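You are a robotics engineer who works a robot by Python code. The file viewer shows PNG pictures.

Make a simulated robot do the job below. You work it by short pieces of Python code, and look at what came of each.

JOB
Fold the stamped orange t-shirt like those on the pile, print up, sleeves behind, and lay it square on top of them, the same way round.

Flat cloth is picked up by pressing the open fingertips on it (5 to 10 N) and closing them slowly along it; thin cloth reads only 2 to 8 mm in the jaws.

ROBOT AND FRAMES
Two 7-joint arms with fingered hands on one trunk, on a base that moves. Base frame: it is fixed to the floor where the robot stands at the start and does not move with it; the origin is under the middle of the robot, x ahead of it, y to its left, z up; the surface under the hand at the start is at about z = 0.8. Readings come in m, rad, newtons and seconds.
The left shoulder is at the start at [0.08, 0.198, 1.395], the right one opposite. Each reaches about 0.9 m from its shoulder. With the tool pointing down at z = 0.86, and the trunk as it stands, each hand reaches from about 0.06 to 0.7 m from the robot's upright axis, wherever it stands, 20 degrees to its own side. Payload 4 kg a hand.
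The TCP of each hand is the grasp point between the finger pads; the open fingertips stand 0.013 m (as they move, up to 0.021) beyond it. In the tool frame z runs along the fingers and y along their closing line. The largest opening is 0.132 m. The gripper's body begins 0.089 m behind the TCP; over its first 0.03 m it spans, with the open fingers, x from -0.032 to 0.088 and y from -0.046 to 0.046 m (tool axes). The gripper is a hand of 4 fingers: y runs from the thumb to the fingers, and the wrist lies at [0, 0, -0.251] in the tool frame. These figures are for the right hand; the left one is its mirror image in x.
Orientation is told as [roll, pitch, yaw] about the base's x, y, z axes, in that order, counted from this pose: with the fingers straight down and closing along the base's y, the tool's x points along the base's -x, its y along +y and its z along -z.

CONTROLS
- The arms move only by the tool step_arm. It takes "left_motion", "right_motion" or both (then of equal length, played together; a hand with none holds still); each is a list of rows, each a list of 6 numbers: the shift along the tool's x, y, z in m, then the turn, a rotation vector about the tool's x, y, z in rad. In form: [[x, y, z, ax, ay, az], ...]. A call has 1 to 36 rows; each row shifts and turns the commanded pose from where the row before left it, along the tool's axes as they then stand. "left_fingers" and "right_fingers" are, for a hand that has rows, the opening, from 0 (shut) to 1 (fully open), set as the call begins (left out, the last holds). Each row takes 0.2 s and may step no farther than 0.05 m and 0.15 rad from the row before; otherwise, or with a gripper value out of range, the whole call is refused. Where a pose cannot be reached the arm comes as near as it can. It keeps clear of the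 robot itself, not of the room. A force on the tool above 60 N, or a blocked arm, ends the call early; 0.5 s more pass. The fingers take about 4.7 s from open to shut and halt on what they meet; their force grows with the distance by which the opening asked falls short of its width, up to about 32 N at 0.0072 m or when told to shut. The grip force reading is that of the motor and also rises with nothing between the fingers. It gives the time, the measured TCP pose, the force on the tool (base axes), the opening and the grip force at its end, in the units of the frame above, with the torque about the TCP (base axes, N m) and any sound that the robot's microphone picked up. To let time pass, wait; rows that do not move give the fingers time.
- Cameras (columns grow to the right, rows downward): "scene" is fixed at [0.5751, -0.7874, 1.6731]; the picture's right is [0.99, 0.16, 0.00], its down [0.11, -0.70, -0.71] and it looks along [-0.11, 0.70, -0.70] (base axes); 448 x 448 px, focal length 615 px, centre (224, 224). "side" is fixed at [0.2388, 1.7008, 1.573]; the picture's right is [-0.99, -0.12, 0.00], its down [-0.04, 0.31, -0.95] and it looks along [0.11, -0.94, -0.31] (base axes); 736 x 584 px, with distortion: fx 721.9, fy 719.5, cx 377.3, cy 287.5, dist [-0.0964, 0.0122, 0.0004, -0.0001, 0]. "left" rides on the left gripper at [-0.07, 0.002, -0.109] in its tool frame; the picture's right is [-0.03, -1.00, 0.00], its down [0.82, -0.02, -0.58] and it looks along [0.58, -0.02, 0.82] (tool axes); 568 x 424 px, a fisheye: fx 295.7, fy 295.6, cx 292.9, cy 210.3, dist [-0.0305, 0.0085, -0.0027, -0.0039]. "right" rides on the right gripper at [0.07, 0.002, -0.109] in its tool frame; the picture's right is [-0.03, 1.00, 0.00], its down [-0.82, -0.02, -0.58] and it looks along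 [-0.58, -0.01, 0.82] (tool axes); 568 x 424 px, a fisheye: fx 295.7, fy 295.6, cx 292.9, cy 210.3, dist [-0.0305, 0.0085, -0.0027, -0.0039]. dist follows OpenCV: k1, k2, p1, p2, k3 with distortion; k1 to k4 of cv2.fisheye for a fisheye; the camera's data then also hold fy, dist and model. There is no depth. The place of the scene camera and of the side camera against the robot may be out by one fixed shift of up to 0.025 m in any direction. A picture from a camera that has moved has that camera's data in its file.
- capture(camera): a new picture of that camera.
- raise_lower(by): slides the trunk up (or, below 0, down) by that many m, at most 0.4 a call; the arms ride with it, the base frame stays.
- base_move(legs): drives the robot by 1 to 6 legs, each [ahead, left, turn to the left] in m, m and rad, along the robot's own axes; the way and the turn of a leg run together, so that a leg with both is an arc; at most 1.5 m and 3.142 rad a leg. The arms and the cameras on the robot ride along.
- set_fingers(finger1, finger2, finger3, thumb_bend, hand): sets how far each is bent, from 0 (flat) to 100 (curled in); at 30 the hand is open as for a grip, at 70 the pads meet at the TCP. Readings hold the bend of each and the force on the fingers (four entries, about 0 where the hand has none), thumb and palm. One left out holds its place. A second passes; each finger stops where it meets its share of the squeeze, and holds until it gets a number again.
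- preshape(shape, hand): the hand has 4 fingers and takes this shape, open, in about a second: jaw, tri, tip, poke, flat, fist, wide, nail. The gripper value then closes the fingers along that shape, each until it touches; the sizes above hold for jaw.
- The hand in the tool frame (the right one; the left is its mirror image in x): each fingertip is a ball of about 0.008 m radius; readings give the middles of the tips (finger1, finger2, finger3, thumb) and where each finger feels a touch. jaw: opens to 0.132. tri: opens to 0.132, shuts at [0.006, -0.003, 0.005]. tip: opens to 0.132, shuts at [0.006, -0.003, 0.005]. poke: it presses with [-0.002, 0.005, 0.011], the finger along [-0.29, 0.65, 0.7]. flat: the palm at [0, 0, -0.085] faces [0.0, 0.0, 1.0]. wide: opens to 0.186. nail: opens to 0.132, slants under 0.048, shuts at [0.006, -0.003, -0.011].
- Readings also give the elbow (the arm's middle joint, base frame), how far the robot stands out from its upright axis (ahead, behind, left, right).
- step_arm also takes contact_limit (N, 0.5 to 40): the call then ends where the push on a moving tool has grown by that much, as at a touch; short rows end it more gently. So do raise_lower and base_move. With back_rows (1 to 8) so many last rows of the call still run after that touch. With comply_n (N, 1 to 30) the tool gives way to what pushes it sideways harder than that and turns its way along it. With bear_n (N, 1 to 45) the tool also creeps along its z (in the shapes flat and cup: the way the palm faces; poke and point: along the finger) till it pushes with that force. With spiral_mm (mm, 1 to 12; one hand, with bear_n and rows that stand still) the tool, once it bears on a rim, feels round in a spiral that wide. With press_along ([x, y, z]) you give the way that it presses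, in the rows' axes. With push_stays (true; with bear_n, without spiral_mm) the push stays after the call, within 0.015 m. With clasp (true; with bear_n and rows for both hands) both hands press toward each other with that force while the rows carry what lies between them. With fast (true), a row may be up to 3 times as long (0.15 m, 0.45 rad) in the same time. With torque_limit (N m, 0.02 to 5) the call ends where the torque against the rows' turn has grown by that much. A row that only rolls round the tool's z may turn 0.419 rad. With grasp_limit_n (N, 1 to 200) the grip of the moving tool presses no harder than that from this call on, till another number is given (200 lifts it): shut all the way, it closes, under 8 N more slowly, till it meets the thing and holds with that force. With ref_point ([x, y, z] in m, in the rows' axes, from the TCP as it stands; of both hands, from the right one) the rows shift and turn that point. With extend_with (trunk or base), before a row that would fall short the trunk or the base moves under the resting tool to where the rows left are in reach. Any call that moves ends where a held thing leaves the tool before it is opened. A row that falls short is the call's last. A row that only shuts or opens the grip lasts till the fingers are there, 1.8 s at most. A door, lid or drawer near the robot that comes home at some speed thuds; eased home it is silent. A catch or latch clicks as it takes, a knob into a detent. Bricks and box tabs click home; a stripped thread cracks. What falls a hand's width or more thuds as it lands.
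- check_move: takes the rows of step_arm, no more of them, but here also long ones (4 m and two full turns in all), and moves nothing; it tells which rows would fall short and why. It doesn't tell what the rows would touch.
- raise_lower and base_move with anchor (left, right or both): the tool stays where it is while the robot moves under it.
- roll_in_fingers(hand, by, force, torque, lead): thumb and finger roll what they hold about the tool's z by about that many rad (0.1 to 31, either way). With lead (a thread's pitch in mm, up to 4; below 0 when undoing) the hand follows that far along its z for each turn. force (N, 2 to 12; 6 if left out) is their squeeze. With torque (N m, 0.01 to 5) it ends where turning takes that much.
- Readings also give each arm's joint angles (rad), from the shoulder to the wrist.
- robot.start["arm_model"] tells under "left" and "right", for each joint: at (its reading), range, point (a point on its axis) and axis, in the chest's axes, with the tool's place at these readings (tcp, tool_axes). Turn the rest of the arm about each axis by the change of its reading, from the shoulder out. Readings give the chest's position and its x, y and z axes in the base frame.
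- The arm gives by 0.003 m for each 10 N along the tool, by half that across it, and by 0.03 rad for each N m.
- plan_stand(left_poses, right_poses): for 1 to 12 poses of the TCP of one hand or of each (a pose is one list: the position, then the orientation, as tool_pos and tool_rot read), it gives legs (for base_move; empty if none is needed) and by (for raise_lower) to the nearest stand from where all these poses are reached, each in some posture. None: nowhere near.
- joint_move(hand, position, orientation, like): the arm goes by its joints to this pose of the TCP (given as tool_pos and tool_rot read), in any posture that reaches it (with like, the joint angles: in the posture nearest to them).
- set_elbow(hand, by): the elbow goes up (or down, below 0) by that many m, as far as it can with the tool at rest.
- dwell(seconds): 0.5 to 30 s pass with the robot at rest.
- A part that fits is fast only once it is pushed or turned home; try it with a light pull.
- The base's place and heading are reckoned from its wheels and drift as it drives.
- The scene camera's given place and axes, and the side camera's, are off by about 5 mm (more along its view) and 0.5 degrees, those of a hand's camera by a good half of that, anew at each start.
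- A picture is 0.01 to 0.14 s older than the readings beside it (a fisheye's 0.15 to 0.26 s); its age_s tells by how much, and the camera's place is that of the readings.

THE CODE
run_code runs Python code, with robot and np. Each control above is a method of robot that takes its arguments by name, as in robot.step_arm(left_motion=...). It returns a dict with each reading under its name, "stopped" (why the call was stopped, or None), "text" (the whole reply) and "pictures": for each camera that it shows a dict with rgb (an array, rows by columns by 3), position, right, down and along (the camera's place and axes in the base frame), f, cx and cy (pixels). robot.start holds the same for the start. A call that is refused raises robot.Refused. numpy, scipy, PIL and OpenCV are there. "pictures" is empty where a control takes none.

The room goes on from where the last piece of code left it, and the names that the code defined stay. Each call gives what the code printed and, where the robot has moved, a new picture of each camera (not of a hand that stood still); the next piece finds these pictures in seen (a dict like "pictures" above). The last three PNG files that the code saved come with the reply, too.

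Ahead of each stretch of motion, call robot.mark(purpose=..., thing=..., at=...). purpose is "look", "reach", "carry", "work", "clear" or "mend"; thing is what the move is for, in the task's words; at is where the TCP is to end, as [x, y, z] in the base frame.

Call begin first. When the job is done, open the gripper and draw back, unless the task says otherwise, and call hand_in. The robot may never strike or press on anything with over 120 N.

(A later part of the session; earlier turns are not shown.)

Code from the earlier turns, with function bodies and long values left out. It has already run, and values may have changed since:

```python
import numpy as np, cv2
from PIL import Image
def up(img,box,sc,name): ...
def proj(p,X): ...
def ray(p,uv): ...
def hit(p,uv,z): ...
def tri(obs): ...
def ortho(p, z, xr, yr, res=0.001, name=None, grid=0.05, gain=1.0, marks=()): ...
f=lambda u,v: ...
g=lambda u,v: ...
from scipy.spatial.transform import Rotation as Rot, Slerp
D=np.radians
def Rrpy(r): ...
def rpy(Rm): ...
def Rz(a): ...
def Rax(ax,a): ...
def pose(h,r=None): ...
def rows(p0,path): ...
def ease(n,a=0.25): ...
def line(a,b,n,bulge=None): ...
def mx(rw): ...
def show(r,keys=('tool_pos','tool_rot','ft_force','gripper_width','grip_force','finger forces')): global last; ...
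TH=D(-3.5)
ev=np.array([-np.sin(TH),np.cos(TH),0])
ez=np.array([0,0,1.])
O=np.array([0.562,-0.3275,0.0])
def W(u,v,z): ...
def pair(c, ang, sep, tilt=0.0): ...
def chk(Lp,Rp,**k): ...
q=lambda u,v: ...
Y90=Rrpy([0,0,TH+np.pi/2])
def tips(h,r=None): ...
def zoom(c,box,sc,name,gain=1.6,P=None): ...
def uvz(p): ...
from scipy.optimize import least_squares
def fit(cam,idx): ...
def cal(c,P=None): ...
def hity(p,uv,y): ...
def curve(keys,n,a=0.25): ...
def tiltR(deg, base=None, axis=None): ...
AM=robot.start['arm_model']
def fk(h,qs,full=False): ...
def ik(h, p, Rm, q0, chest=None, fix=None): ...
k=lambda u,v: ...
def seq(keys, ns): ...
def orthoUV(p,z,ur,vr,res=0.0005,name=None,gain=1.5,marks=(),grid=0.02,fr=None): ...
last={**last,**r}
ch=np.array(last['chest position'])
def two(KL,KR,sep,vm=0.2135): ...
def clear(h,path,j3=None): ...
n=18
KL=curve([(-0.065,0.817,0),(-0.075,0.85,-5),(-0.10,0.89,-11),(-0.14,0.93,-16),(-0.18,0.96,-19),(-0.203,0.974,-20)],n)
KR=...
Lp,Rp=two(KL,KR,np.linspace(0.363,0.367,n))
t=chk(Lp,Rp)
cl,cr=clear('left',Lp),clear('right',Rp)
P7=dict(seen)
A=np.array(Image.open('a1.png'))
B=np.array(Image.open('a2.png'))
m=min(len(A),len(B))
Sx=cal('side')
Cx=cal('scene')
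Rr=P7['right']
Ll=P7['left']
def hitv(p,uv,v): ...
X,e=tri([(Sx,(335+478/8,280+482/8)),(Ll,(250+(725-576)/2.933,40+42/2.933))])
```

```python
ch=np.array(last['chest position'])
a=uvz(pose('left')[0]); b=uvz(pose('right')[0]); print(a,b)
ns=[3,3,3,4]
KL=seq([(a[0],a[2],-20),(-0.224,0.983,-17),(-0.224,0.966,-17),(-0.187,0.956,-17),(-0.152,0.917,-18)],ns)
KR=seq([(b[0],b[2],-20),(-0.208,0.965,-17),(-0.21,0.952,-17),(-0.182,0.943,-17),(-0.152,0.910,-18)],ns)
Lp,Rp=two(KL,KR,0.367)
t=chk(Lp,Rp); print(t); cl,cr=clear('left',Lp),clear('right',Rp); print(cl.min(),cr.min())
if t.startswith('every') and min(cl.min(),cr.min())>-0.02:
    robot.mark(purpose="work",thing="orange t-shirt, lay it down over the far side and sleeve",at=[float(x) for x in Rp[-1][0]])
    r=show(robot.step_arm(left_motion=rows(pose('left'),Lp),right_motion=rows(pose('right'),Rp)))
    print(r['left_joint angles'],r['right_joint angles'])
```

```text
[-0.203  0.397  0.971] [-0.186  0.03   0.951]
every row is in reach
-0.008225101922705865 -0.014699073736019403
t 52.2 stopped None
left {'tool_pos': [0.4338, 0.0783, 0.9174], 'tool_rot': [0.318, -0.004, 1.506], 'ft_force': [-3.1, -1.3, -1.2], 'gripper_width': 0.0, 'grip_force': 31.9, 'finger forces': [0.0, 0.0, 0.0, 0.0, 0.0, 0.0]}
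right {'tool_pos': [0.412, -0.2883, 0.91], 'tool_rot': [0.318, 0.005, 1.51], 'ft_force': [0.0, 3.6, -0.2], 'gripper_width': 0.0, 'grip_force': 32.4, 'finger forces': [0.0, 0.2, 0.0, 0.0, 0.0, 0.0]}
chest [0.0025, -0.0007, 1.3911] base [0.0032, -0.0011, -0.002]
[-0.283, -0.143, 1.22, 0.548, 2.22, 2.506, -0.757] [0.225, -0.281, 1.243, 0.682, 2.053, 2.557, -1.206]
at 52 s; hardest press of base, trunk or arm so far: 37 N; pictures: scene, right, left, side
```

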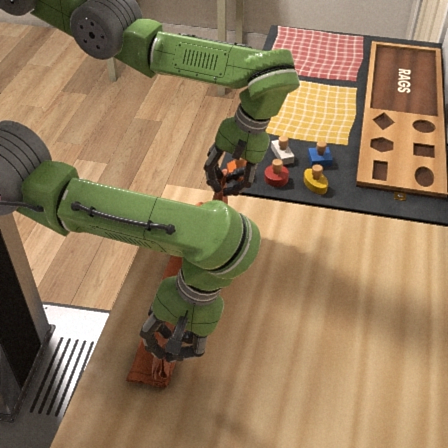

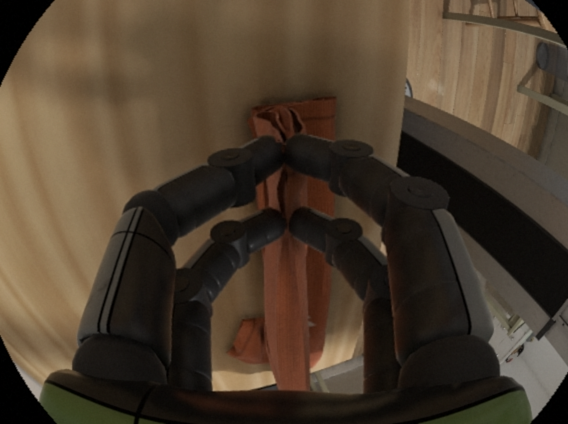

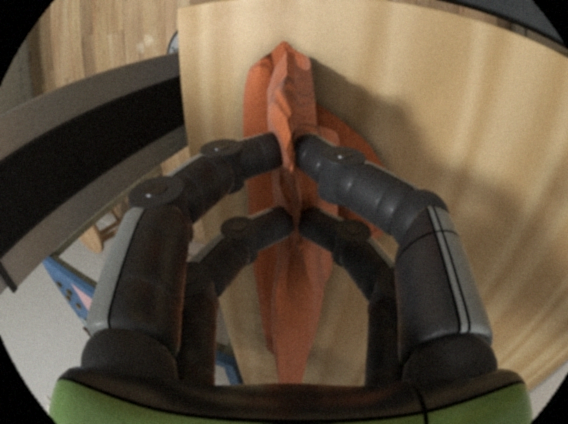

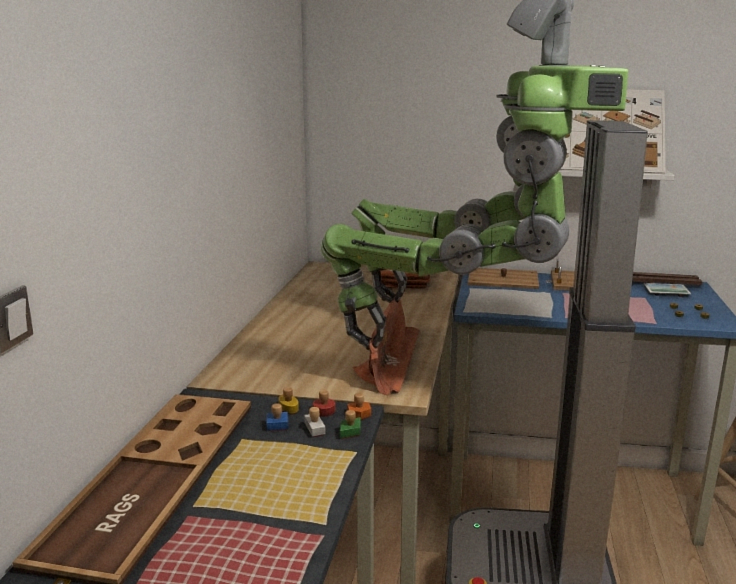

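```python
P8=dict(seen)
def side2(n1,n2,out):
    A=np.array(Image.open(n1));B=np.array(Image.open(n2)); m=min(len(A),len(B)); Image.fromarray(np.hstack([A[:m],B[:m]])).save(out)
zoom('right',(200,80,370,400),3.3,'a1.png',1.9); zoom('left',(225,30,410,400),2.85,'a2.png',1.8); side2('a1.png','a2.png','a.png')
zoom('side',(335,280,445,405),8,'b.png',1.7); zoom('scene',(110,290,220,400),8,'c.png',1.5)
```

```text
at 52 s; hardest press of base, trunk or arm so far: 37 N; pictures: a.png, b.png, c.png
```

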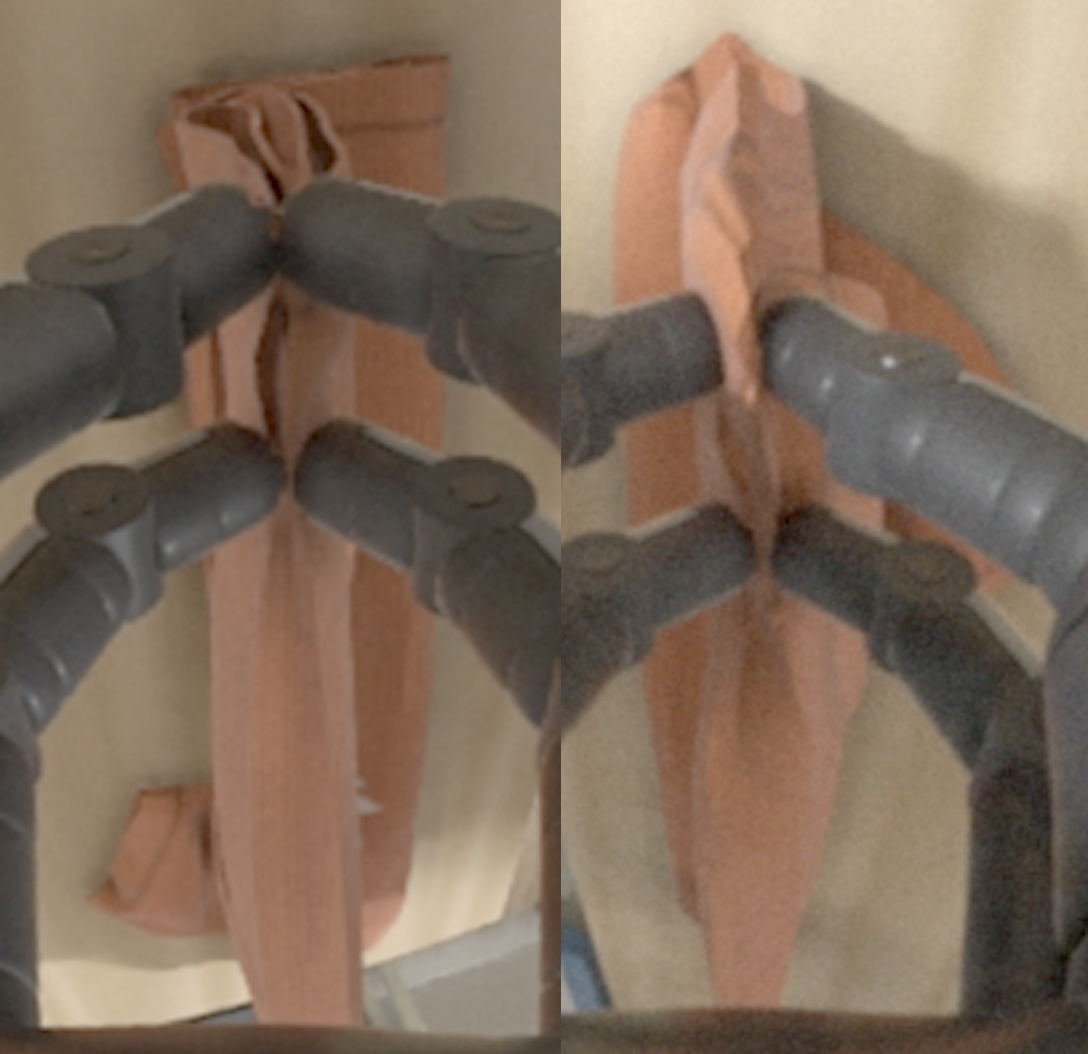

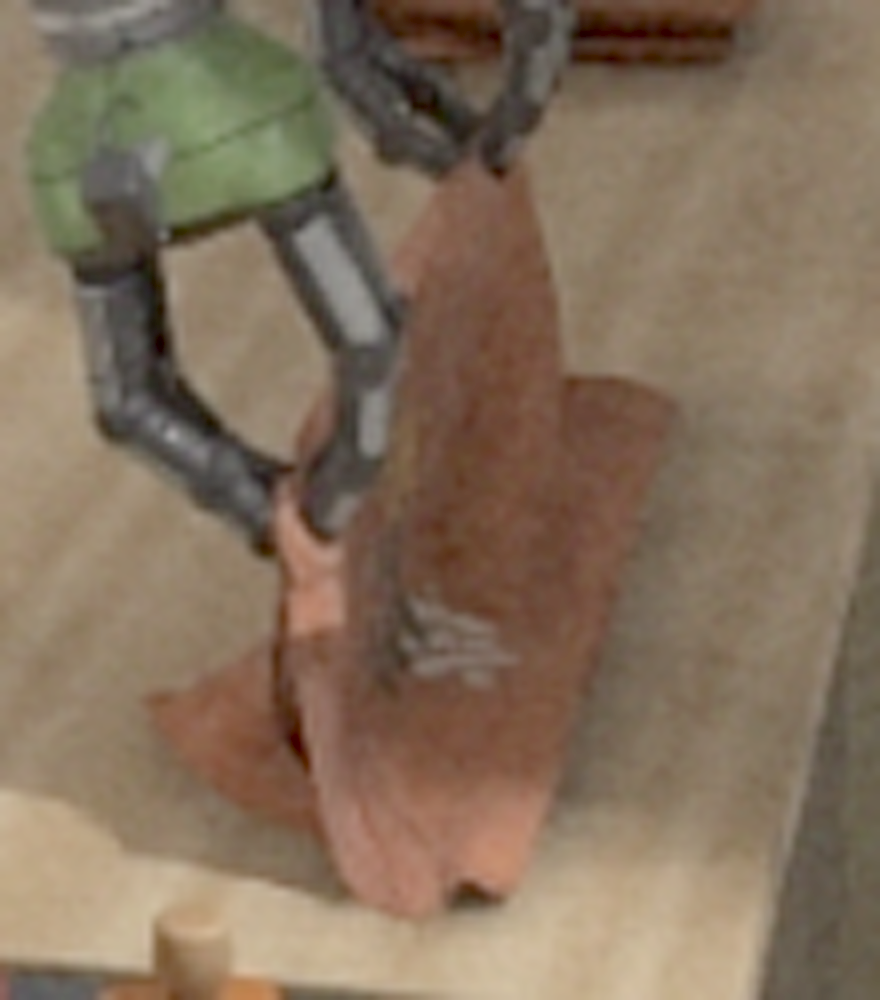

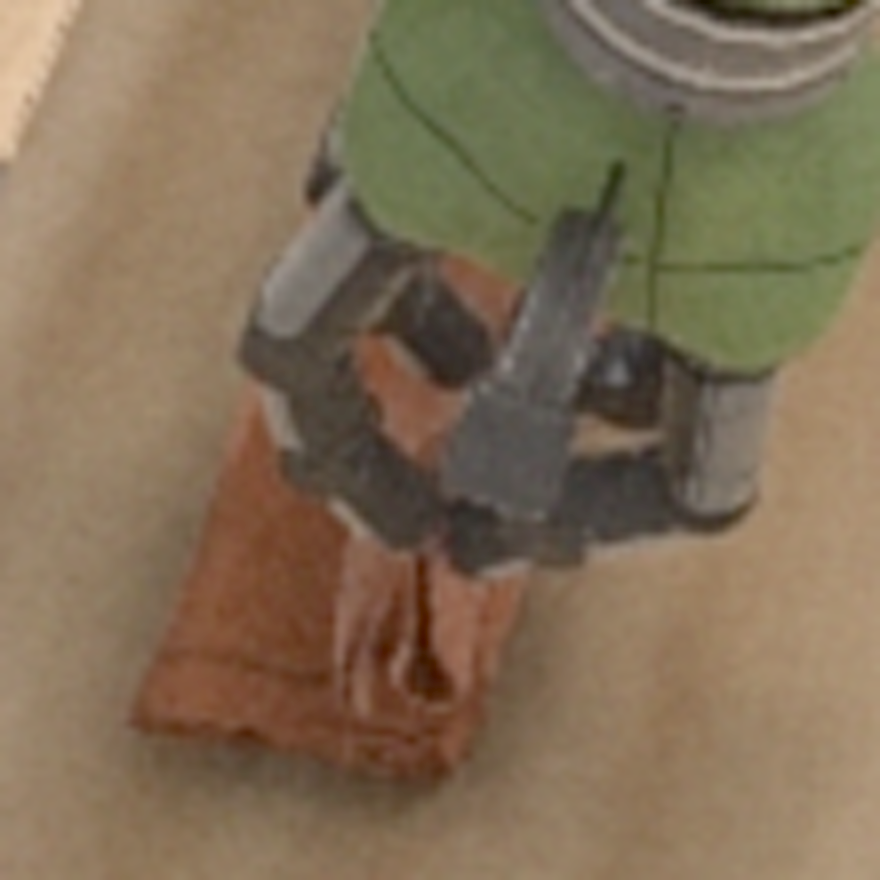

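```python
ch=np.array(last['chest position'])
a=uvz(pose('left')[0]); b=uvz(pose('right')[0])
n=12
KL=curve([(a[0],a[2],-18),(-0.116,0.874,-20),(-0.087,0.85,-21),(-0.068,0.836,-21),(-0.056,0.828,-21)],n)
KR=curve([(b[0],b[2],-18),(-0.116,0.868,-20),(-0.087,0.846,-21),(-0.068,0.833,-21),(-0.056,0.826,-21)],n)
Lp,Rp=two(KL,KR,0.367)
t=chk(Lp,Rp); print(t)
if t.startswith('every'):
    robot.mark(purpose="work",thing="orange t-shirt, lay it down over the far side and sleeve",at=[float(x) for x in Rp[-1][0]])
    r=show(robot.step_arm(left_motion=rows(pose('left'),Lp),right_motion=rows(pose('right'),Rp)))
    print(r['left_joint angles'],r['right_joint angles'])
```

```text
every row is in reach
t 55.6 stopped None
left {'tool_pos': [0.5325, 0.0712, 0.8263], 'tool_rot': [0.365, 0.004, 1.508], 'ft_force': [-3.3, -2.3, 0.9], 'gripper_width': 0.0, 'grip_force': 31.8, 'finger forces': [0.0, 0.1, 0.0, 0.0, 0.0, 0.1]}
right {'tool_pos': [0.5078, -0.2935, 0.8255], 'tool_rot': [0.37, -0.004, 1.51], 'ft_force': [0.1, 1.7, 1.1], 'gripper_width': 0.0, 'grip_force': 32.2, 'finger forces': [0.0, 0.1, 0.1, 0.1, 0.1, 0.0]}
chest [0.0045, -0.001, 1.3906] base [0.0032, -0.0011, -0.002]
[-0.237, 0.89, 0.059, 0.218, 2.625, 1.843, -0.424] [0.195, 0.517, 0.386, 0.433, 2.381, 2.098, -0.848]
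at 56 s; hardest press of base, trunk or arm so far: 37 N; pictures: scene, right, left, side
```

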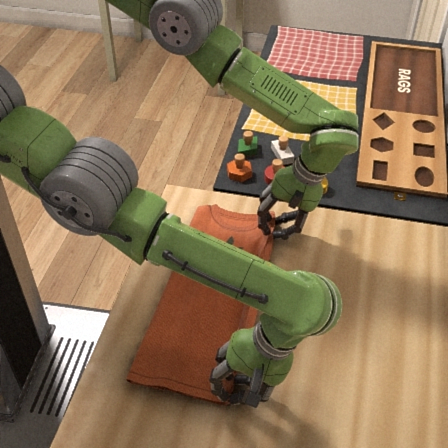

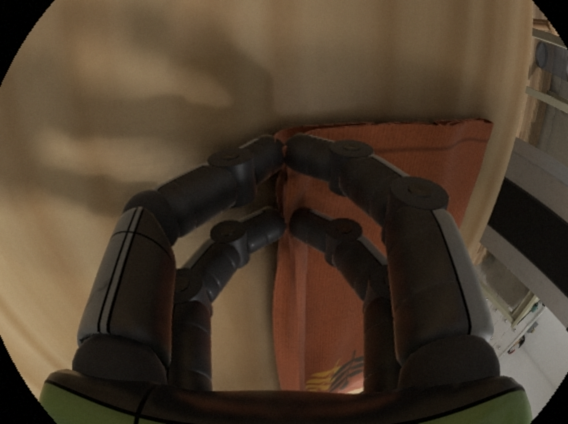

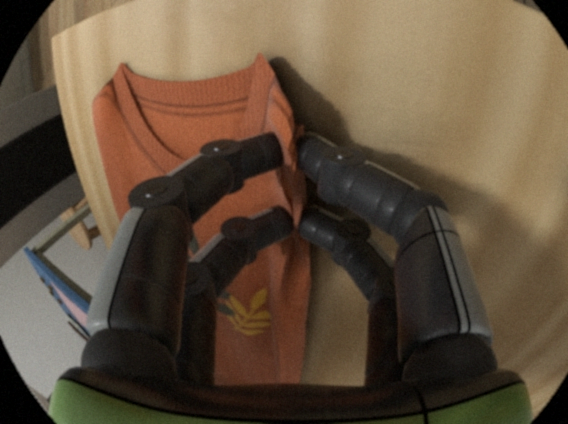

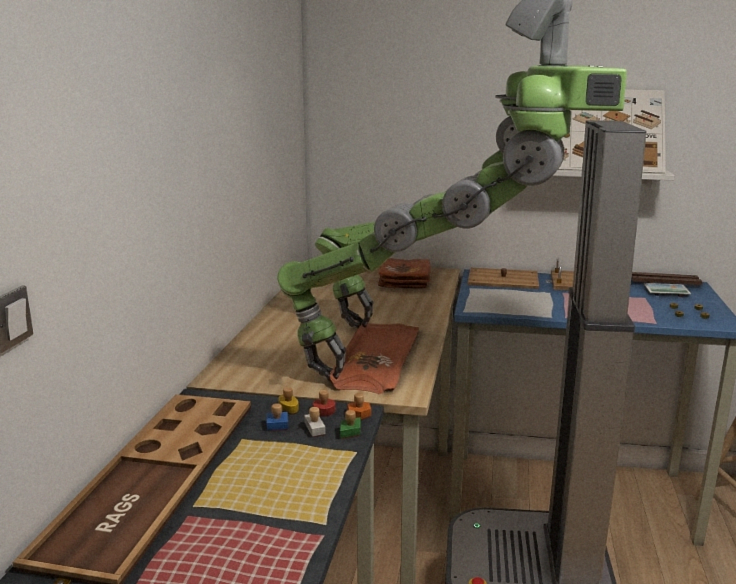

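```python
P9=dict(seen); mk=tips('left')+tips('right')
ims=[orthoUV(p,0.812,(-0.27,0.02),(-0.03,0.49),res=0.0006,marks=mk,gain=g_) for p,g_ in((cal('scene'),1.1),(P9['left'],1.5),(P9['right'],1.6))]
Image.fromarray(np.hstack(ims)).save('a.png')
zoom('right',(250,100,510,220),5,'b.png',1.9); zoom('side',(300,300,440,405),8,'c.png',1.5)
```

```text
at 56 s; hardest press of base, trunk or arm so far: 37 N; pictures: a.png, b.png, c.png
```

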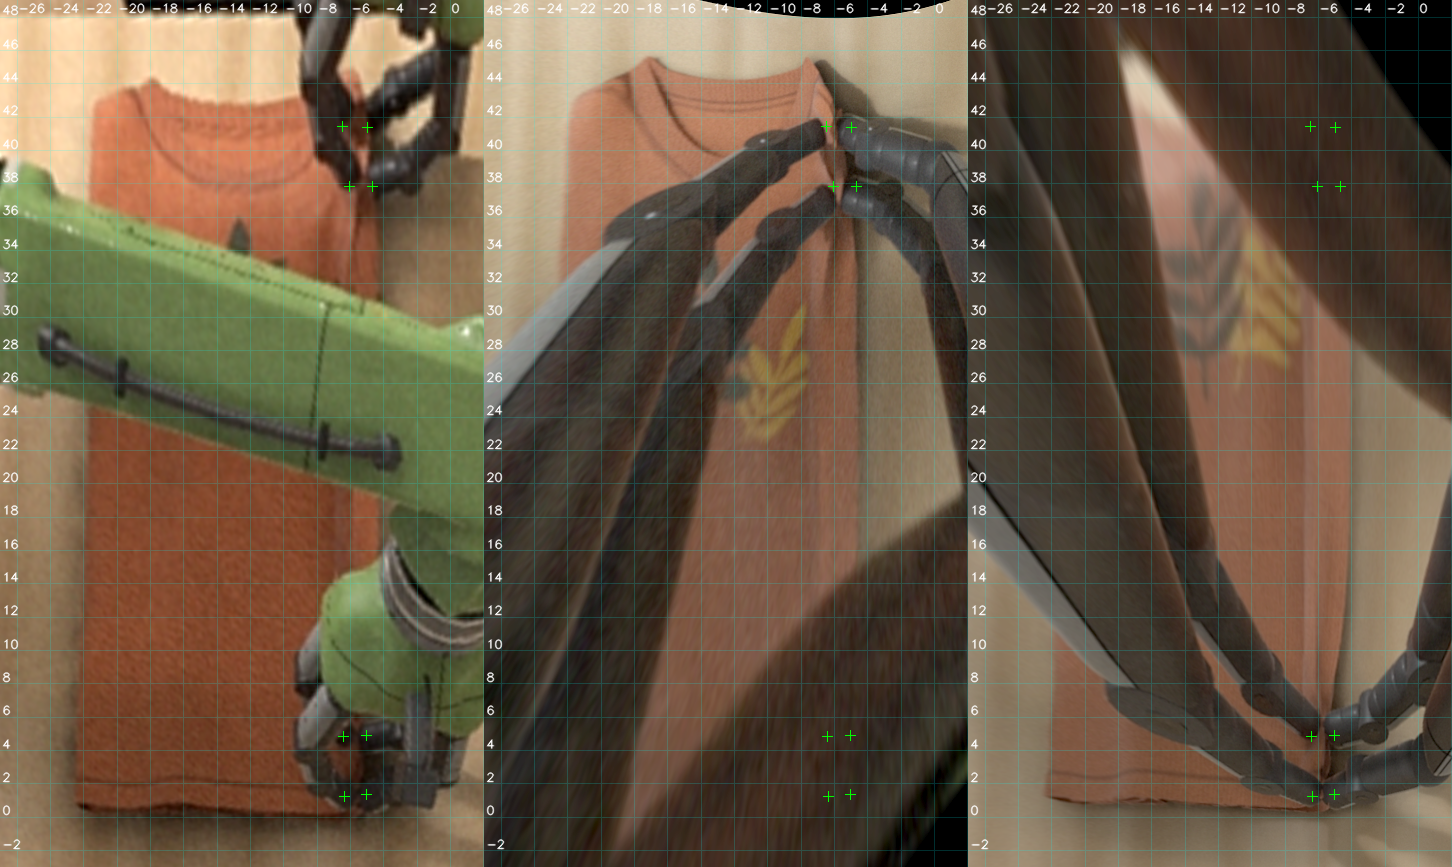

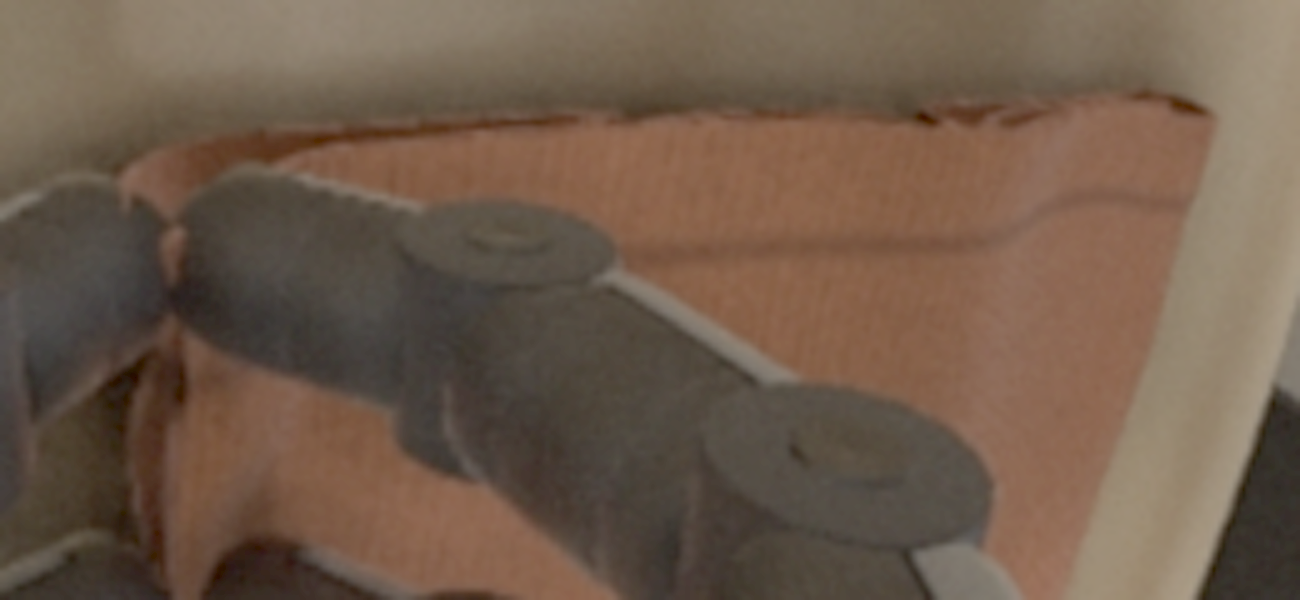

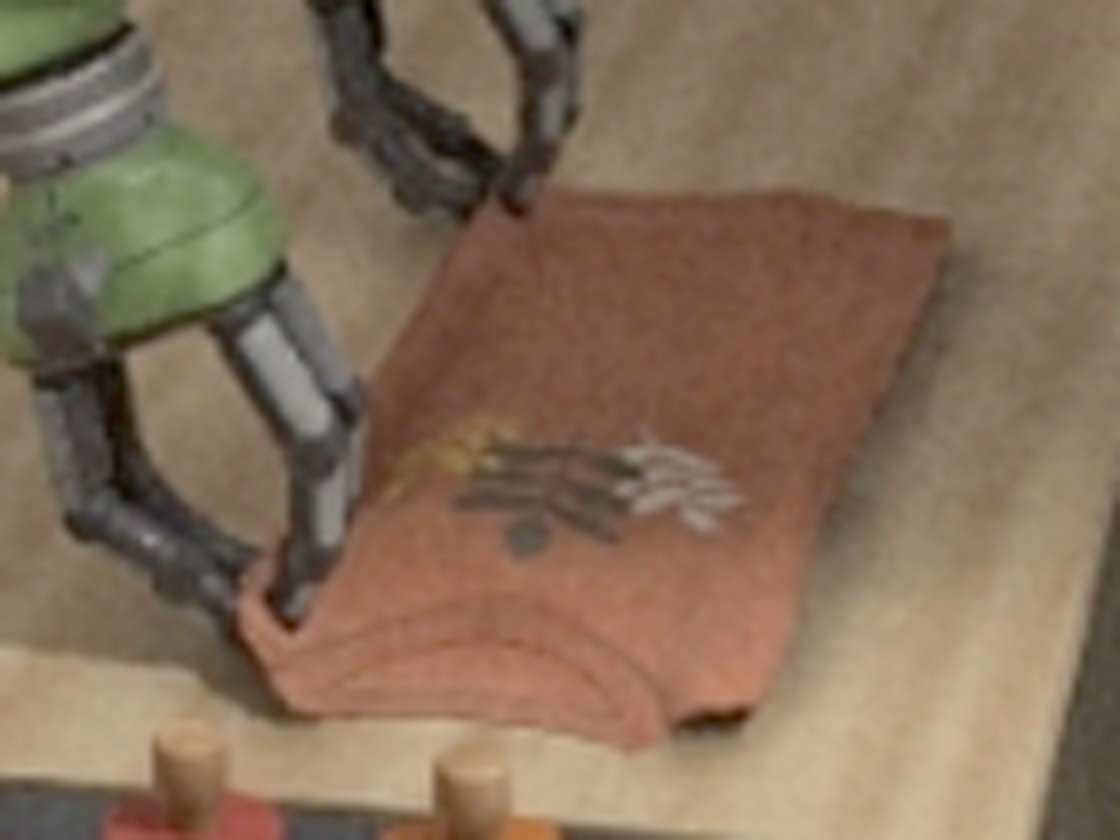

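```python
def rect(x0,x1,y0,y1,n=12):
    t=np.linspace(0,1,n); return np.array([(x0+(x1-x0)*a,y) for a in t for y in(y0,y1)]+[(x,y0+(y1-y0)*a) for a in t for x in(x0,x1)])
LEGS=np.vstack([rect(0.183,0.227,-0.515,-0.468,3),rect(0.312,0.358,0.11,0.158,3),rect(-0.64,-0.595,-0.46,-0.41,3)])
COL=rect(-0.235,-0.055,-0.16,0.16)
def clearance(b):
    c,s_=np.cos(b[2]),np.sin(b[2]); Rb=np.array([[c,-s_],[s_,c]])
    Lr=(LEGS-b[:2])@Rb; rr_=0.085
    qx=np.abs(Lr[:,0]+0.02)-(0.26-rr_); qy=np.abs(Lr[:,1])-(0.25-rr_)
    dleg=(np.hypot(np.maximum(qx,0),np.maximum(qy,0))+np.minimum(np.maximum(qx,qy),0)-rr_).min()
    Cw=COL@Rb.T+b[:2]
    dw=np.maximum(0.281+0.06*Cw[:,1]-Cw[:,0],Cw[:,1]-0.185).min()
    db=(Cw[:,1]-(-0.445+(0.24-Cw[:,0])*0.07)).min()
    return dleg,dw,db
def shoulders(b):
    c,s_=np.cos(b[2]),np.sin(b[2]); Rb=np.array([[c,-s_],[s_,c]])
    return b[:2]+Rb@[0.08,0.198],b[:2]+Rb@[0.08,-0.198]
res=[]
for hd in np.arange(-100,-20,5):
    best=None
    for bx in np.arange(-0.2,0.3,0.01):
        for by in np.arange(-0.5,0.0,0.01):
            b=np.array([bx,by,D(hd)])
            if min(clearance(b))<0.025: continue
            sl,sr=shoulders(b); dl=np.linalg.norm(sl-[0.483,-0.79]); dr=np.linalg.norm(sr-[0.357,-0.79])
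            if best is None or max(dl,dr)<best[0]: best=(max(dl,dr),bx,by,dl,dr)
    print(hd,np.array(best))
```

```text
-100 [ 0.728 -0.09  -0.43   0.463  0.728]
-95 [ 0.716 -0.09  -0.43   0.464  0.716]
-90 [ 0.697  0.08  -0.2    0.55   0.697]
-85 [ 0.665  0.09  -0.21   0.551  0.665]
-80 [ 0.64   0.1   -0.21   0.563  0.64 ]
-75 [ 0.622  0.1   -0.21   0.58   0.622]
-70 [ 0.596  0.11  -0.21   0.594  0.596]
-65 [ 0.608  0.04  -0.24   0.606  0.608]
-60 [ 0.618 -0.01  -0.27   0.618  0.61 ]
-55 [ 0.622 -0.07  -0.32   0.622  0.616]
-50 [ 0.635 -0.06  -0.32   0.635  0.589]
-45 [ 0.651 -0.04  -0.31   0.651  0.558]
-40 [ 0.674 -0.03  -0.3    0.674  0.536]
-35 [ 0.696 -0.02  -0.29   0.696  0.516]
-30 [ 0.724 -0.02  -0.28   0.724  0.505]
-25 [ 0.751 -0.02  -0.27   0.751  0.495]
at 56 s; hardest press of base, trunk or arm so far: 37 N; pictures: none, as the robot has not moved
```

```python
def toChest(b,cz,P_):
    Rb=Rz(b[2]); return Rb.T@(P_[0]-np.array([b[0],b[1],cz])),Rb.T@P_[1]
lim={h:np.array(AM[h]['range']) for h in AM}
def trace(h,b,cz,path,q0):
    out=[]
    for P_ in path:
        p,Q=toChest(b,cz,P_); qq,e,P=ik(h,p,Q,q0); q0=qq
        ae=np.linalg.norm(Rot.from_matrix(fk(h,qq)[1]@Q.T).as_rotvec())
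        out.append((qq,e,ae,P))
    return out
PC=np.array([0.418,-0.797,0]); PA=D(1.5)
pv=np.array([np.sin(PA),-np.cos(PA),0]); pu=np.array([np.cos(PA),np.sin(PA),0])
Pl,Pr=pair([0,0,0],PA,0.126,D(-25)); print(Pl[1][:,2])
bP=np.array([0.10,-0.195,D(-70)])
for cz in (1.39,1.30,1.22):
  for tl_ in (15,25,35):
    keys=[(0.0,1.12,10),(0.105,1.10,tl_),(0.04,1.02,tl_),(-0.095,0.89,min(tl_,25))]
    ps=[pair(PC+pv*s_+ez*z,PA,0.126,D(-t_)) for s_,z,t_ in keys]
    for i,h in enumerate(('left','right')):
        q0=np.array([-0.2,0.3,0.8,1.0,2.2,2.3,-0.7]) if h=='left' else np.array([-0.3,0.3,0.8,1.0,2.2,2.3,-0.7])
        o=trace(h,bP,cz,[p[i] for p in ps],q0)
        print(cz,tl_,h,'err',np.array([x[1] for x in o]),np.array([x[2] for x in o]),'q@touch',np.round(o[1][0],2),'q@end',np.round(o[-1][0],2))
```

```text
[ 0.011 -0.422 -0.906]
1.39 15 left err [0.    0.007 0.015 0.065] [0.    0.018 0.042 0.189] q@touch [-0.09  1.49 -0.21  0.33  2.73  1.6  -0.72] q@end [-0.02  1.44 -0.45  0.03  2.86  1.11 -0.62]
1.39 15 right err [0.    0.003 0.01  0.04 ] [0.    0.009 0.026 0.098] q@touch [-0.34  1.5  -0.21  0.33  2.47  1.68  0.17] q@end [-0.59  1.44 -0.45  0.03  2.56  1.15  0.76]
1.39 25 left err [0. 0. 0. 0.] [0. 0. 0. 0.] q@touch [-0.07  1.    0.27  0.56  2.73  1.69 -0.76] q@end [ 0.04  0.05  0.44  1.28  2.81  1.63 -0.86]
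1.39 25 right err [0. 0. 0. 0.] [0. 0. 0. 0.] q@touch [-0.38  1.04  0.2   0.6   2.3   1.81  0.11] q@end [-0.65  0.33  0.26  1.12  2.24  1.76  0.43]
1.39 35 left err [0. 0. 0. 0.] [0. 0. 0. 0.] q@touch [-0.06  0.74  0.43  0.77  2.82  1.6  -0.73] q@end [ 0.04  0.02  0.51  1.23  2.81  1.62 -0.85]
1.39 35 right err [0. 0. 0. 0.] [0. 0. 0. 0.] q@touch [-0.42  0.82  0.31  0.77  2.2   1.74  0.17] q@end [-0.65  0.31  0.3   1.09  2.24  1.75  0.43]
1.3 15 left err [0.    0.006 0.022 0.086] [0.    0.017 0.059 0.228] q@touch [-0.09  1.63 -0.21  0.33  2.65  1.79 -0.79] q@end [ 0.02  1.59 -0.45  0.03  2.86  1.37 -0.78]
1.3 15 right err [0.    0.003 0.017 0.059] [0.    0.009 0.047 0.157] q@touch [-0.34  1.63 -0.21  0.33  2.39  1.86  0.06] q@end [-0.59  1.6  -0.45  0.03  2.5   1.4   0.62]
1.3 25 left err [0. 0. 0. 0.] [0. 0. 0. 0.] q@touch [-0.07  1.11  0.36  0.5   2.65  1.87 -0.83] q@end [ 0.04  0.01  0.65  1.34  2.66  1.95 -0.96]
1.3 25 right err [0. 0. 0. 0.] [0. 0. 0. 0.] q@touch [-0.38  1.15  0.27  0.56  2.2   2.   -0.02] q@end [-0.65  0.29  0.45  1.21  2.08  2.08  0.18]
1.3 35 left err [0. 0. 0. 0.] [0. 0. 0. 0.] q@touch [-0.06  0.83  0.54  0.71  2.73  1.79 -0.79] q@end [ 0.04 -0.03  0.73  1.28  2.67  1.92 -0.95]
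1.3 35 right err [0. 0. 0. 0.] [0. 0. 0. 0.] q@touch [-0.42  0.92  0.41  0.74  2.11  1.94  0.01] q@end [-0.65  0.27  0.49  1.18  2.09  2.06  0.19]
1.22 15 left err [0.    0.012 0.021 0.095] [0.    0.034 0.059 0.263] q@touch [-0.09  1.75 -0.21  0.33  2.58  1.93 -0.85] q@end [ 0.02  1.74 -0.45  0.03  2.76  1.6  -0.85]
1.22 15 right err [0.    0.009 0.017 0.068] [0.    0.025 0.046 0.19 ] q@touch [-0.34  1.76 -0.21  0.33  2.31  2.01 -0.04] q@end [-0.59  1.74 -0.45  0.03  2.44  1.62  0.5 ]
1.22 25 left err [0. 0. 0. 0.] [0. 0. 0. 0.] q@touch [-0.07  1.31  0.32  0.41  2.6   1.97 -0.87] q@end [ 0.04  0.04  0.81  1.34  2.5   2.23 -1.1 ]
1.22 25 right err [0. 0. 0. 0.] [0. 0. 0. 0.] q@touch [-0.38  1.35  0.23  0.47  2.14  2.1  -0.1 ] q@end [-0.65  0.3   0.63  1.2   1.9   2.35 -0.05]
1.22 35 left err [0. 0. 0. 0.] [0. 0. 0. 0.] q@touch [-0.06  0.98  0.58  0.61  2.67  1.93 -0.84] q@end [ 0.04 -0.01  0.91  1.26  2.53  2.18 -1.07]
1.22 35 right err [0. 0. 0. 0.] [0. 0. 0. 0.] q@touch [-0.42  1.07  0.44  0.65  2.04  2.07 -0.1 ] q@end [-0.65  0.28  0.67  1.16  1.91  2.33 -0.03]
at 56 s; hardest press of base, trunk or arm so far: 37 N; pictures: none, as the robot has not moved
```

```python
SC=W(-0.131,0.22,0); SA=TH+np.pi
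def ikc(h,p,Rm,q0):
    lo,hi=lim[h].T
    def res(qq):
        a,B,P=fk(h,qq,True); return np.concatenate([(a-p)*100,Rot.from_matrix(B@Rm.T).as_rotvec()*30,(qq-q0)*0.03,[max(0,0.0-P[2][0])*10]])
    o=least_squares(res,np.clip(q0,lo+0.04,hi-0.04),bounds=(lo+0.03,hi-0.03)); a,B,P=fk(h,o.x,True)
    return o.x,np.linalg.norm(a-p)+0.1*np.linalg.norm(Rot.from_matrix(B@Rm.T).as_rotvec()),P
for b in ([0.08,-0.16,0],[0.02,-0.18,0],[-0.03,-0.19,0],[-0.07,-0.21,0],[0.0,-0.16,D(10)],[-0.06,-0.21,D(-8)]):
    b=np.array(b,float); print('stand',b,'clear',np.array(clearance(b)))
    for i,h in enumerate(('left','right')):
        q0=np.array([-0.3,-0.2,0.7,1.3,2.3,2.2,0.8]) if h=='left' else np.array([-0.5,0.2,0.6,0.9,2.4,2.0,-1.5])
        s_=''
        for z in (0.817,0.95,1.04,1.10):
            p,Q=toChest(b,1.40,pair(SC+ez*z,SA,0.126)[i]); qq,e,P=ikc(h,p,Q,q0); q0=qq
            s_+=' | %.3f j3 %.3f,%.2f'%(e,P[2][0],P[2][1])
        print('  ',h,s_,np.round(qq,2))
```

```text
stand [ 0.08 -0.16  0.  ] clear [0.045 0.237 0.097]
   left  | 0.000 j3 0.006,0.24 | 0.000 j3 -0.000,0.25 | 0.000 j3 -0.042,0.27 | 0.030 j3 -0.051,0.28 [-0.54 -1.12  1.63  1.62  1.87  2.83  0.78]
   right  | 0.000 j3 0.083,-0.19 | 0.000 j3 0.061,-0.21 | 0.000 j3 0.053,-0.22 | 0.000 j3 0.055,-0.21 [-0.63 -0.18  1.62  0.59  1.95  2.75 -2.07]
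stand [ 0.02 -0.18  0.  ] clear [0.038 0.296 0.073]
   left  | 0.000 j3 0.019,0.22 | 0.000 j3 -0.000,0.23 | 0.000 j3 -0.033,0.24 | 0.032 j3 -0.042,0.25 [-0.38 -0.89  1.63  1.39  1.87  2.83  0.62]
   right  | 0.000 j3 0.125,-0.17 | 0.000 j3 0.101,-0.18 | 0.000 j3 0.098,-0.18 | 0.000 j3 0.103,-0.18 [-0.59  0.17  1.33  0.49  2.04  2.65 -2.02]
stand [-0.03 -0.19  0.  ] clear [0.042 0.345 0.06 ]
   left  | 0.000 j3 0.039,0.21 | 0.000 j3 0.007,0.22 | 0.000 j3 -0.008,0.23 | 0.028 j3 -0.017,0.23 [-0.3  -0.64  1.63  1.12  1.87  2.83  0.54]
   right  | 0.000 j3 0.170,-0.14 | 0.000 j3 0.137,-0.16 | 0.000 j3 0.134,-0.16 | 0.000 j3 0.140,-0.16 [-0.55  0.44  1.07  0.42  2.14  2.52 -1.95]
stand [-0.07 -0.21  0.  ] clear [0.05  0.384 0.037]
   left  | 0.000 j3 0.058,0.20 | 0.000 j3 0.027,0.21 | 0.000 j3 0.009,0.21 | 0.018 j3 0.009,0.21 [-0.22 -0.44  1.63  0.9   1.87  2.83  0.46]
   right  | 0.020 j3 0.203,-0.12 | 0.000 j3 0.174,-0.14 | 0.000 j3 0.169,-0.14 | 0.000 j3 0.174,-0.14 [-0.55  0.72  0.79  0.35  2.26  2.36 -1.84]
stand [ 0.    -0.16   0.175] clear [0.085 0.288 0.056]
   left  | 0.000 j3 0.054,0.21 | 0.000 j3 0.027,0.23 | 0.000 j3 0.010,0.24 | 0.023 j3 0.009,0.24 [-0.58 -0.52  1.63  0.99  1.87  2.83  0.64]
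   right  | 0.000 j3 0.105,-0.19 | 0.000 j3 0.080,-0.20 | 0.000 j3 0.074,-0.20 | 0.000 j3 0.078,-0.20 [-0.36 -0.    1.48  0.53  1.99  2.7  -2.12]
stand [-0.06 -0.21 -0.14] clear [0.049 0.371 0.058]
   left  | 0.000 j3 0.034,0.20 | 0.000 j3 0.000,0.20 | 0.000 j3 -0.016,0.20 | 0.029 j3 -0.025,0.20 [-0.07 -0.67  1.63  1.15  1.87  2.83  0.45]
   right  | 0.035 j3 0.192,-0.10 | 0.000 j3 0.188,-0.11 | 0.000 j3 0.179,-0.12 | 0.000 j3 0.181,-0.11 [-0.68  0.91  0.74  0.06  2.42  2.12 -1.69]
at 56 s; hardest press of base, trunk or arm so far: 37 N; pictures: none, as the robot has not moved
```

```python
def arc(b0,leg,n=25):
    out=[]; b=np.array(b0,float)
    for i in range(n):
        th=b[2]+leg[2]/n/2; b=b+np.r_[Rz(th)[:2,:2]@np.array(leg[:2])/n,leg[2]/n]; out.append(b.copy())
    return np.array(out)
def legTo(b0,b1):
    d=Rz(b0[2])[:2,:2].T@(np.array(b1[:2])-b0[:2]); a=b1[2]-b0[2]
    k_=1 if abs(a)<1e-6 else (a/2)/np.sin(a/2)
    return np.r_[Rz(-a/2)[:2,:2]@d*k_,a]
for bA in (np.array([0,-0.16,0.]),np.array([-0.02,-0.18,0.])):
    lg=legTo(bA,bP); A_=arc(bA,lg); print(lg,A_[-1],np.array([clearance(x) for x in A_]).min(0), np.array([clearance(x)[0] for x in A_])[::3])
    b_now=np.array(last['robot x, y, heading'])
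    def rel(P_,b=bA): # pose that has the same place relative to the robot as it stands now
        Rb=Rz(b[2]); Rn=Rz(b_now[2]); return Rn@Rb.T@(P_[0]-np.r_[b[:2],0])+np.r_[b_now[:2],0],Rn@Rb.T@P_[1]
    for sep in (0.126,0.116):
        pre=[rel(x) for x in pair(SC+ez*0.93,SA,sep)]
        up_=[(W(-0.04,0.397,0.88),Y90),(W(-0.04,0.03,0.88),Y90)]
        Lp=[up_[0]]+line(up_[0],pre[0],12); Rp=[up_[1]]+line(up_[1],pre[1],12)
        for z in (0.88,0.85,0.817,0.85,0.9,0.95,1.0,1.04):
            x=pair(SC+ez*z,SA,sep); Lp.append(rel(x[0])); Rp.append(rel(x[1]))
        for t_ in np.linspace(0.1,1,10):
            x=pair(SC+ez*(1.04+0.08*t_)+t_*np.array([0.06,-0.1,0]),SA-D(100)*t_,sep,D(-20)*t_); Lp.append(rel(x[0])); Rp.append(rel(x[1]))
        print(sep,pre[0][0],pre[1][0],chk(Lp,Rp))
```

```text
[ 0.109  0.031 -1.222] [ 0.1   -0.195 -1.222] [0.035 0.044 0.104] [0.055 0.043 0.035 0.035 0.042 0.051 0.055 0.053 0.045]
0.126 [0.385 0.062 0.93 ] [0.511 0.054 0.93 ] left hand would fall short: row 14, 15 (row 14: the arm would meet the other arm; short by 0.04 m and 0.0 rad; another posture of the arm reaches the last pose; with extend_with the robot looks for a place from which the rows are in reach)
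right hand would fall short: row 13, 14 (row 13: the arm would meet the other arm; short by 0.006 m and 0.035 rad; another posture of the arm reaches the last pose; with extend_with the robot looks for a place from which the rows are in reach)
0.116 [0.39  0.062 0.93 ] [0.506 0.054 0.93 ] left hand would fall short: row 14 (row 14: the arm would meet the other arm; short by 0.031 m and 0.0 rad; another posture of the arm reaches the last pose; with extend_with the robot looks for a place from which the rows are in reach)
right hand would fall short: row 12, 13, 14 (row 12: the arm would meet the other arm; short by 0.004 m and 0.017 rad; another posture of the arm reaches the last pose; with extend_with the robot looks for a place from which the rows are in reach)
[ 0.114  0.06  -1.222] [ 0.1   -0.195 -1.222] [0.035 0.044 0.084] [0.044 0.037 0.036 0.04  0.049 0.056 0.057 0.054 0.045]
0.126 [0.405 0.082 0.93 ] [0.531 0.074 0.93 ] left hand would fall short: row 14, 15 (row 14: the arm would meet the other arm; short by 0.03 m and 0.0 rad; another posture of the arm reaches the last pose; with extend_with the robot looks for a place from which the rows are in reach)
right hand would fall short: row 13, 14 (row 13: the arm would meet the other arm; short by 0.01 m and 0.035 rad; another posture of the arm reaches the last pose; with extend_with the robot looks for a place from which the rows are in reach)
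0.116 [0.41  0.082 0.93 ] [0.526 0.074 0.93 ] left hand would fall short: row 14, 15 (row 14: the arm would meet the other arm; short by 0.035 m and 0.0 rad; another posture of the arm reaches the last pose; with extend_with the robot looks for a place from which the rows are in reach)
right hand would fall short: row 12, 13, 14 (row 12: the arm would meet the other arm; short by 0.004 m and 0.017 rad; another posture of the arm reaches the last pose; with extend_with the robot looks for a place from which the rows are in reach)
at 56 s; hardest press of base, trunk or arm so far: 37 N; pictures: scene, side
```

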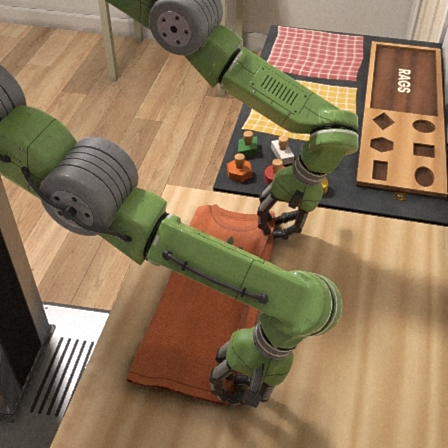

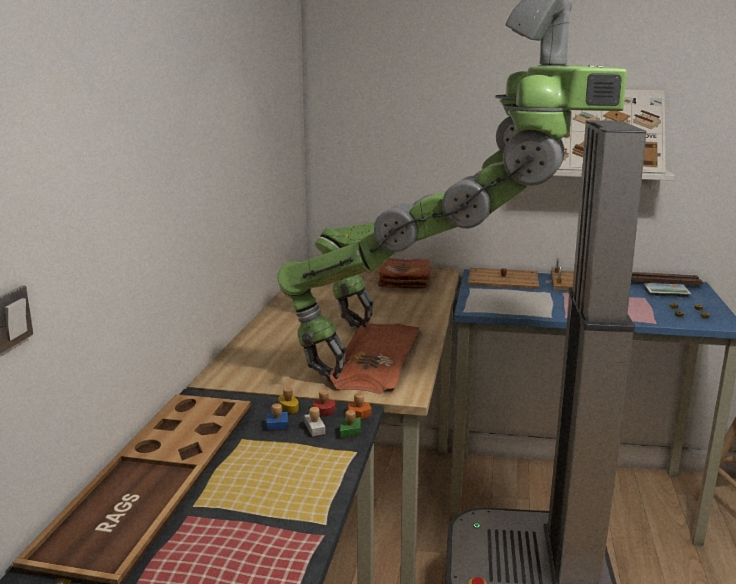

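```python
def pair2(c,ang,sep,tilt=0.,lean=0.):
    # sep = distance between the two INNER finger pairs (pinch points); c = point midway between the pinch points (at TCP depth)
    d=np.array([np.cos(ang),np.sin(ang),0]); n_=np.cross(ez,d); out=[]
    for sg in (1,-1):
        Rm=Rax(d,tilt)@Rax(n_,sg*lean)@Rrpy([0,0,ang])
        out.append((np.asarray(c)+sg*d*sep/2-sg*0.018*Rm[:,0],Rm))
    return out
x=pair2(SC+ez*0.82,SA,0.142,0,D(4)); print([(p,p-0.251*Q[:,2]) for p,Q in x])
bA=np.array([-0.02,-0.18,0.])
def rel(P_,b=None):
    b=bA if b is None else b; b_now=np.array(last['robot x, y, heading'])
    Rb=Rz(b[2]); Rn=Rz(b_now[2]); return Rn@Rb.T@(P_[0]-np.r_[b[:2],0])+np.r_[b_now[:2],0],Rn@Rb.T@P_[1]
for sep,ln in ((0.142,4),(0.142,0),(0.12,0)):
    pre=[rel(x) for x in pair2(SC+ez*0.90,SA,sep,0,D(ln))]
    up_=[(W(-0.04,0.397,0.88),Y90),(W(-0.04,0.03,0.88),Y90)]
    Lp=[up_[0]]+line(up_[0],pre[0],12); Rp=[up_[1]]+line(up_[1],pre[1],12)
    for z in (0.87,0.84,0.817,0.85,0.89,0.93,0.97,1.0,1.03):
        x=pair2(SC+ez*z,SA,sep,0,D(ln)); Lp.append(rel(x[0])); Rp.append(rel(x[1]))
    for t_ in np.linspace(0.08,1,13):
        x=pair2(SC+ez*(1.03+0.09*t_)+t_*np.array([0.06,-0.1,0]),SA-D(100)*t_,sep,D(-20)*t_,D(ln)); Lp.append(rel(x[0])); Rp.append(rel(x[1]))
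    print(sep,ln,pre[0][0],pre[1][0],chk(Lp,Rp))
```

```text
[(array([ 0.356, -0.094,  0.819]), array([ 0.338, -0.093,  1.069])), (array([ 0.533, -0.105,  0.819]), array([ 0.551, -0.106,  1.069]))]
0.142 4 [0.379 0.084 0.899] [0.557 0.072 0.899] every row is in reach
0.142 0 [0.379 0.084 0.9  ] [0.557 0.072 0.9  ] every row is in reach
0.12 0 [0.39  0.083 0.9  ] [0.546 0.073 0.9  ] every row is in reach
at 56 s; hardest press of base, trunk or arm so far: 37 N; pictures: scene, side
```

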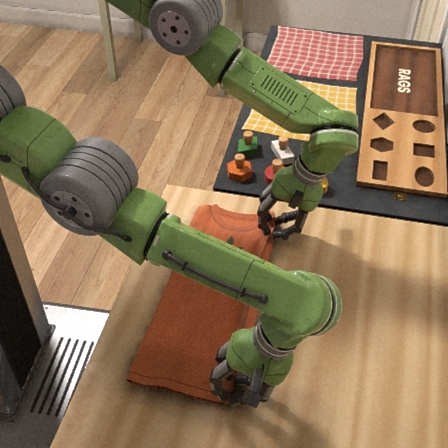

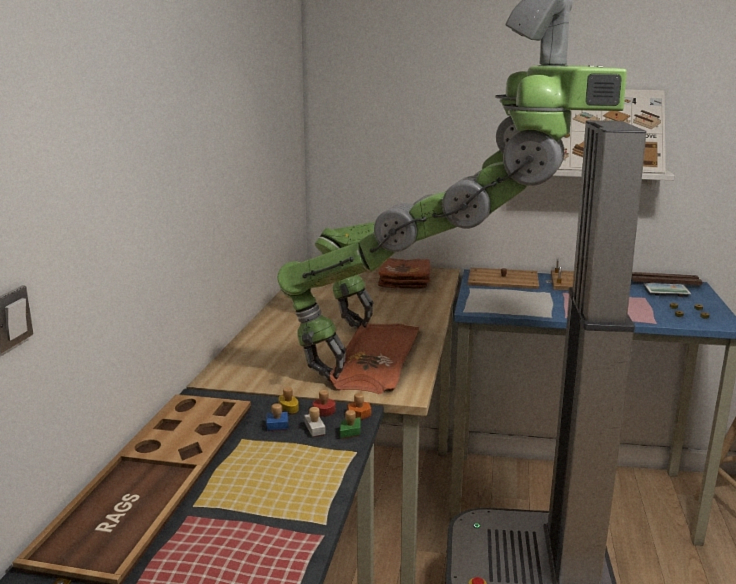

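```python
ch=np.array(last['chest position'])
a=uvz(pose('left')[0]); b=uvz(pose('right')[0]); print(a,b)
K=seq([(-0.055,0.826,-21),(-0.041,0.830,-15),(-0.024,0.843,-8),(-0.026,0.872,-2),(-0.05,0.9,0)],[5,4,3,3])[:12]
Lp=[(W(u,a[1],z),tiltR(t_)) for u,z,t_ in K]; Rp=[(W(u,b[1],z),tiltR(t_)) for u,z,t_ in K]
pre=[rel(x) for x in pair2(SC+ez*0.90,SA,0.14,0,D(3))]
n=18
Lp+=line(Lp[-1],pre[0],n,bulge=[-0.02,0.0,0.015]); Rp+=line(Rp[-1],pre[1],n,bulge=[0.02,0,0.015])
lr,rr=rows(pose('left'),Lp),rows(pose('right'),Rp); print(mx(lr),mx(rr))
t=chk(Lp,Rp); print(t); cl=clear('left',Lp); print(cl.min())
if t.startswith('every') and cl.min()>-0.015:
    robot.mark(purpose="clear",thing="orange t-shirt, let go of the far fold and turn the hands for the cross fold",at=[float(x) for x in Rp[-1][0]])
    r=show(robot.step_arm(left_motion=lr,right_motion=rr,left_fingers=0.44,right_fingers=0.44))
    print(r['left_joint angles'],r['right_joint angles'])
```

```text
[-0.054  0.396  0.826] [-0.056  0.031  0.826]
(np.float64(0.016554779864710767), np.float64(0.10874083547718166)) (np.float64(0.02627675736946513), np.float64(0.10861438574979355))
every row is in reach
-0.0044264925698485206
t 62.5 stopped None
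left {'tool_pos': [0.3782, 0.0832, 0.8998], 'tool_rot': [-0.004, 0.049, 3.079], 'ft_force': [-3.9, -1.1, 0.5], 'gripper_width': 0.0584, 'grip_force': 0.1, 'finger forces': [0.0, 0.0, 0.0, 0.1, 0.1, 0.0]}
right {'tool_pos': [0.5551, 0.0731, 0.8992], 'tool_rot': [0.0, -0.052, 3.081], 'ft_force': [0.4, 2.1, -0.1], 'gripper_width': 0.058, 'grip_force': 0.1, 'finger forces': [0.1, 0.0, 0.0, 0.1, 0.1, 0.0]}
chest [0.003, 0.0009, 1.3923] base [0.0032, -0.0011, -0.002]
[-0.386, -0.4, 0.621, 1.695, 2.218, 2.388, 0.986] [-0.506, 0.552, 0.492, 0.501, 2.543, 1.932, -1.63]
at 63 s; hardest press of base, trunk or arm so far: 37 N; pictures: scene, right, left, side
```

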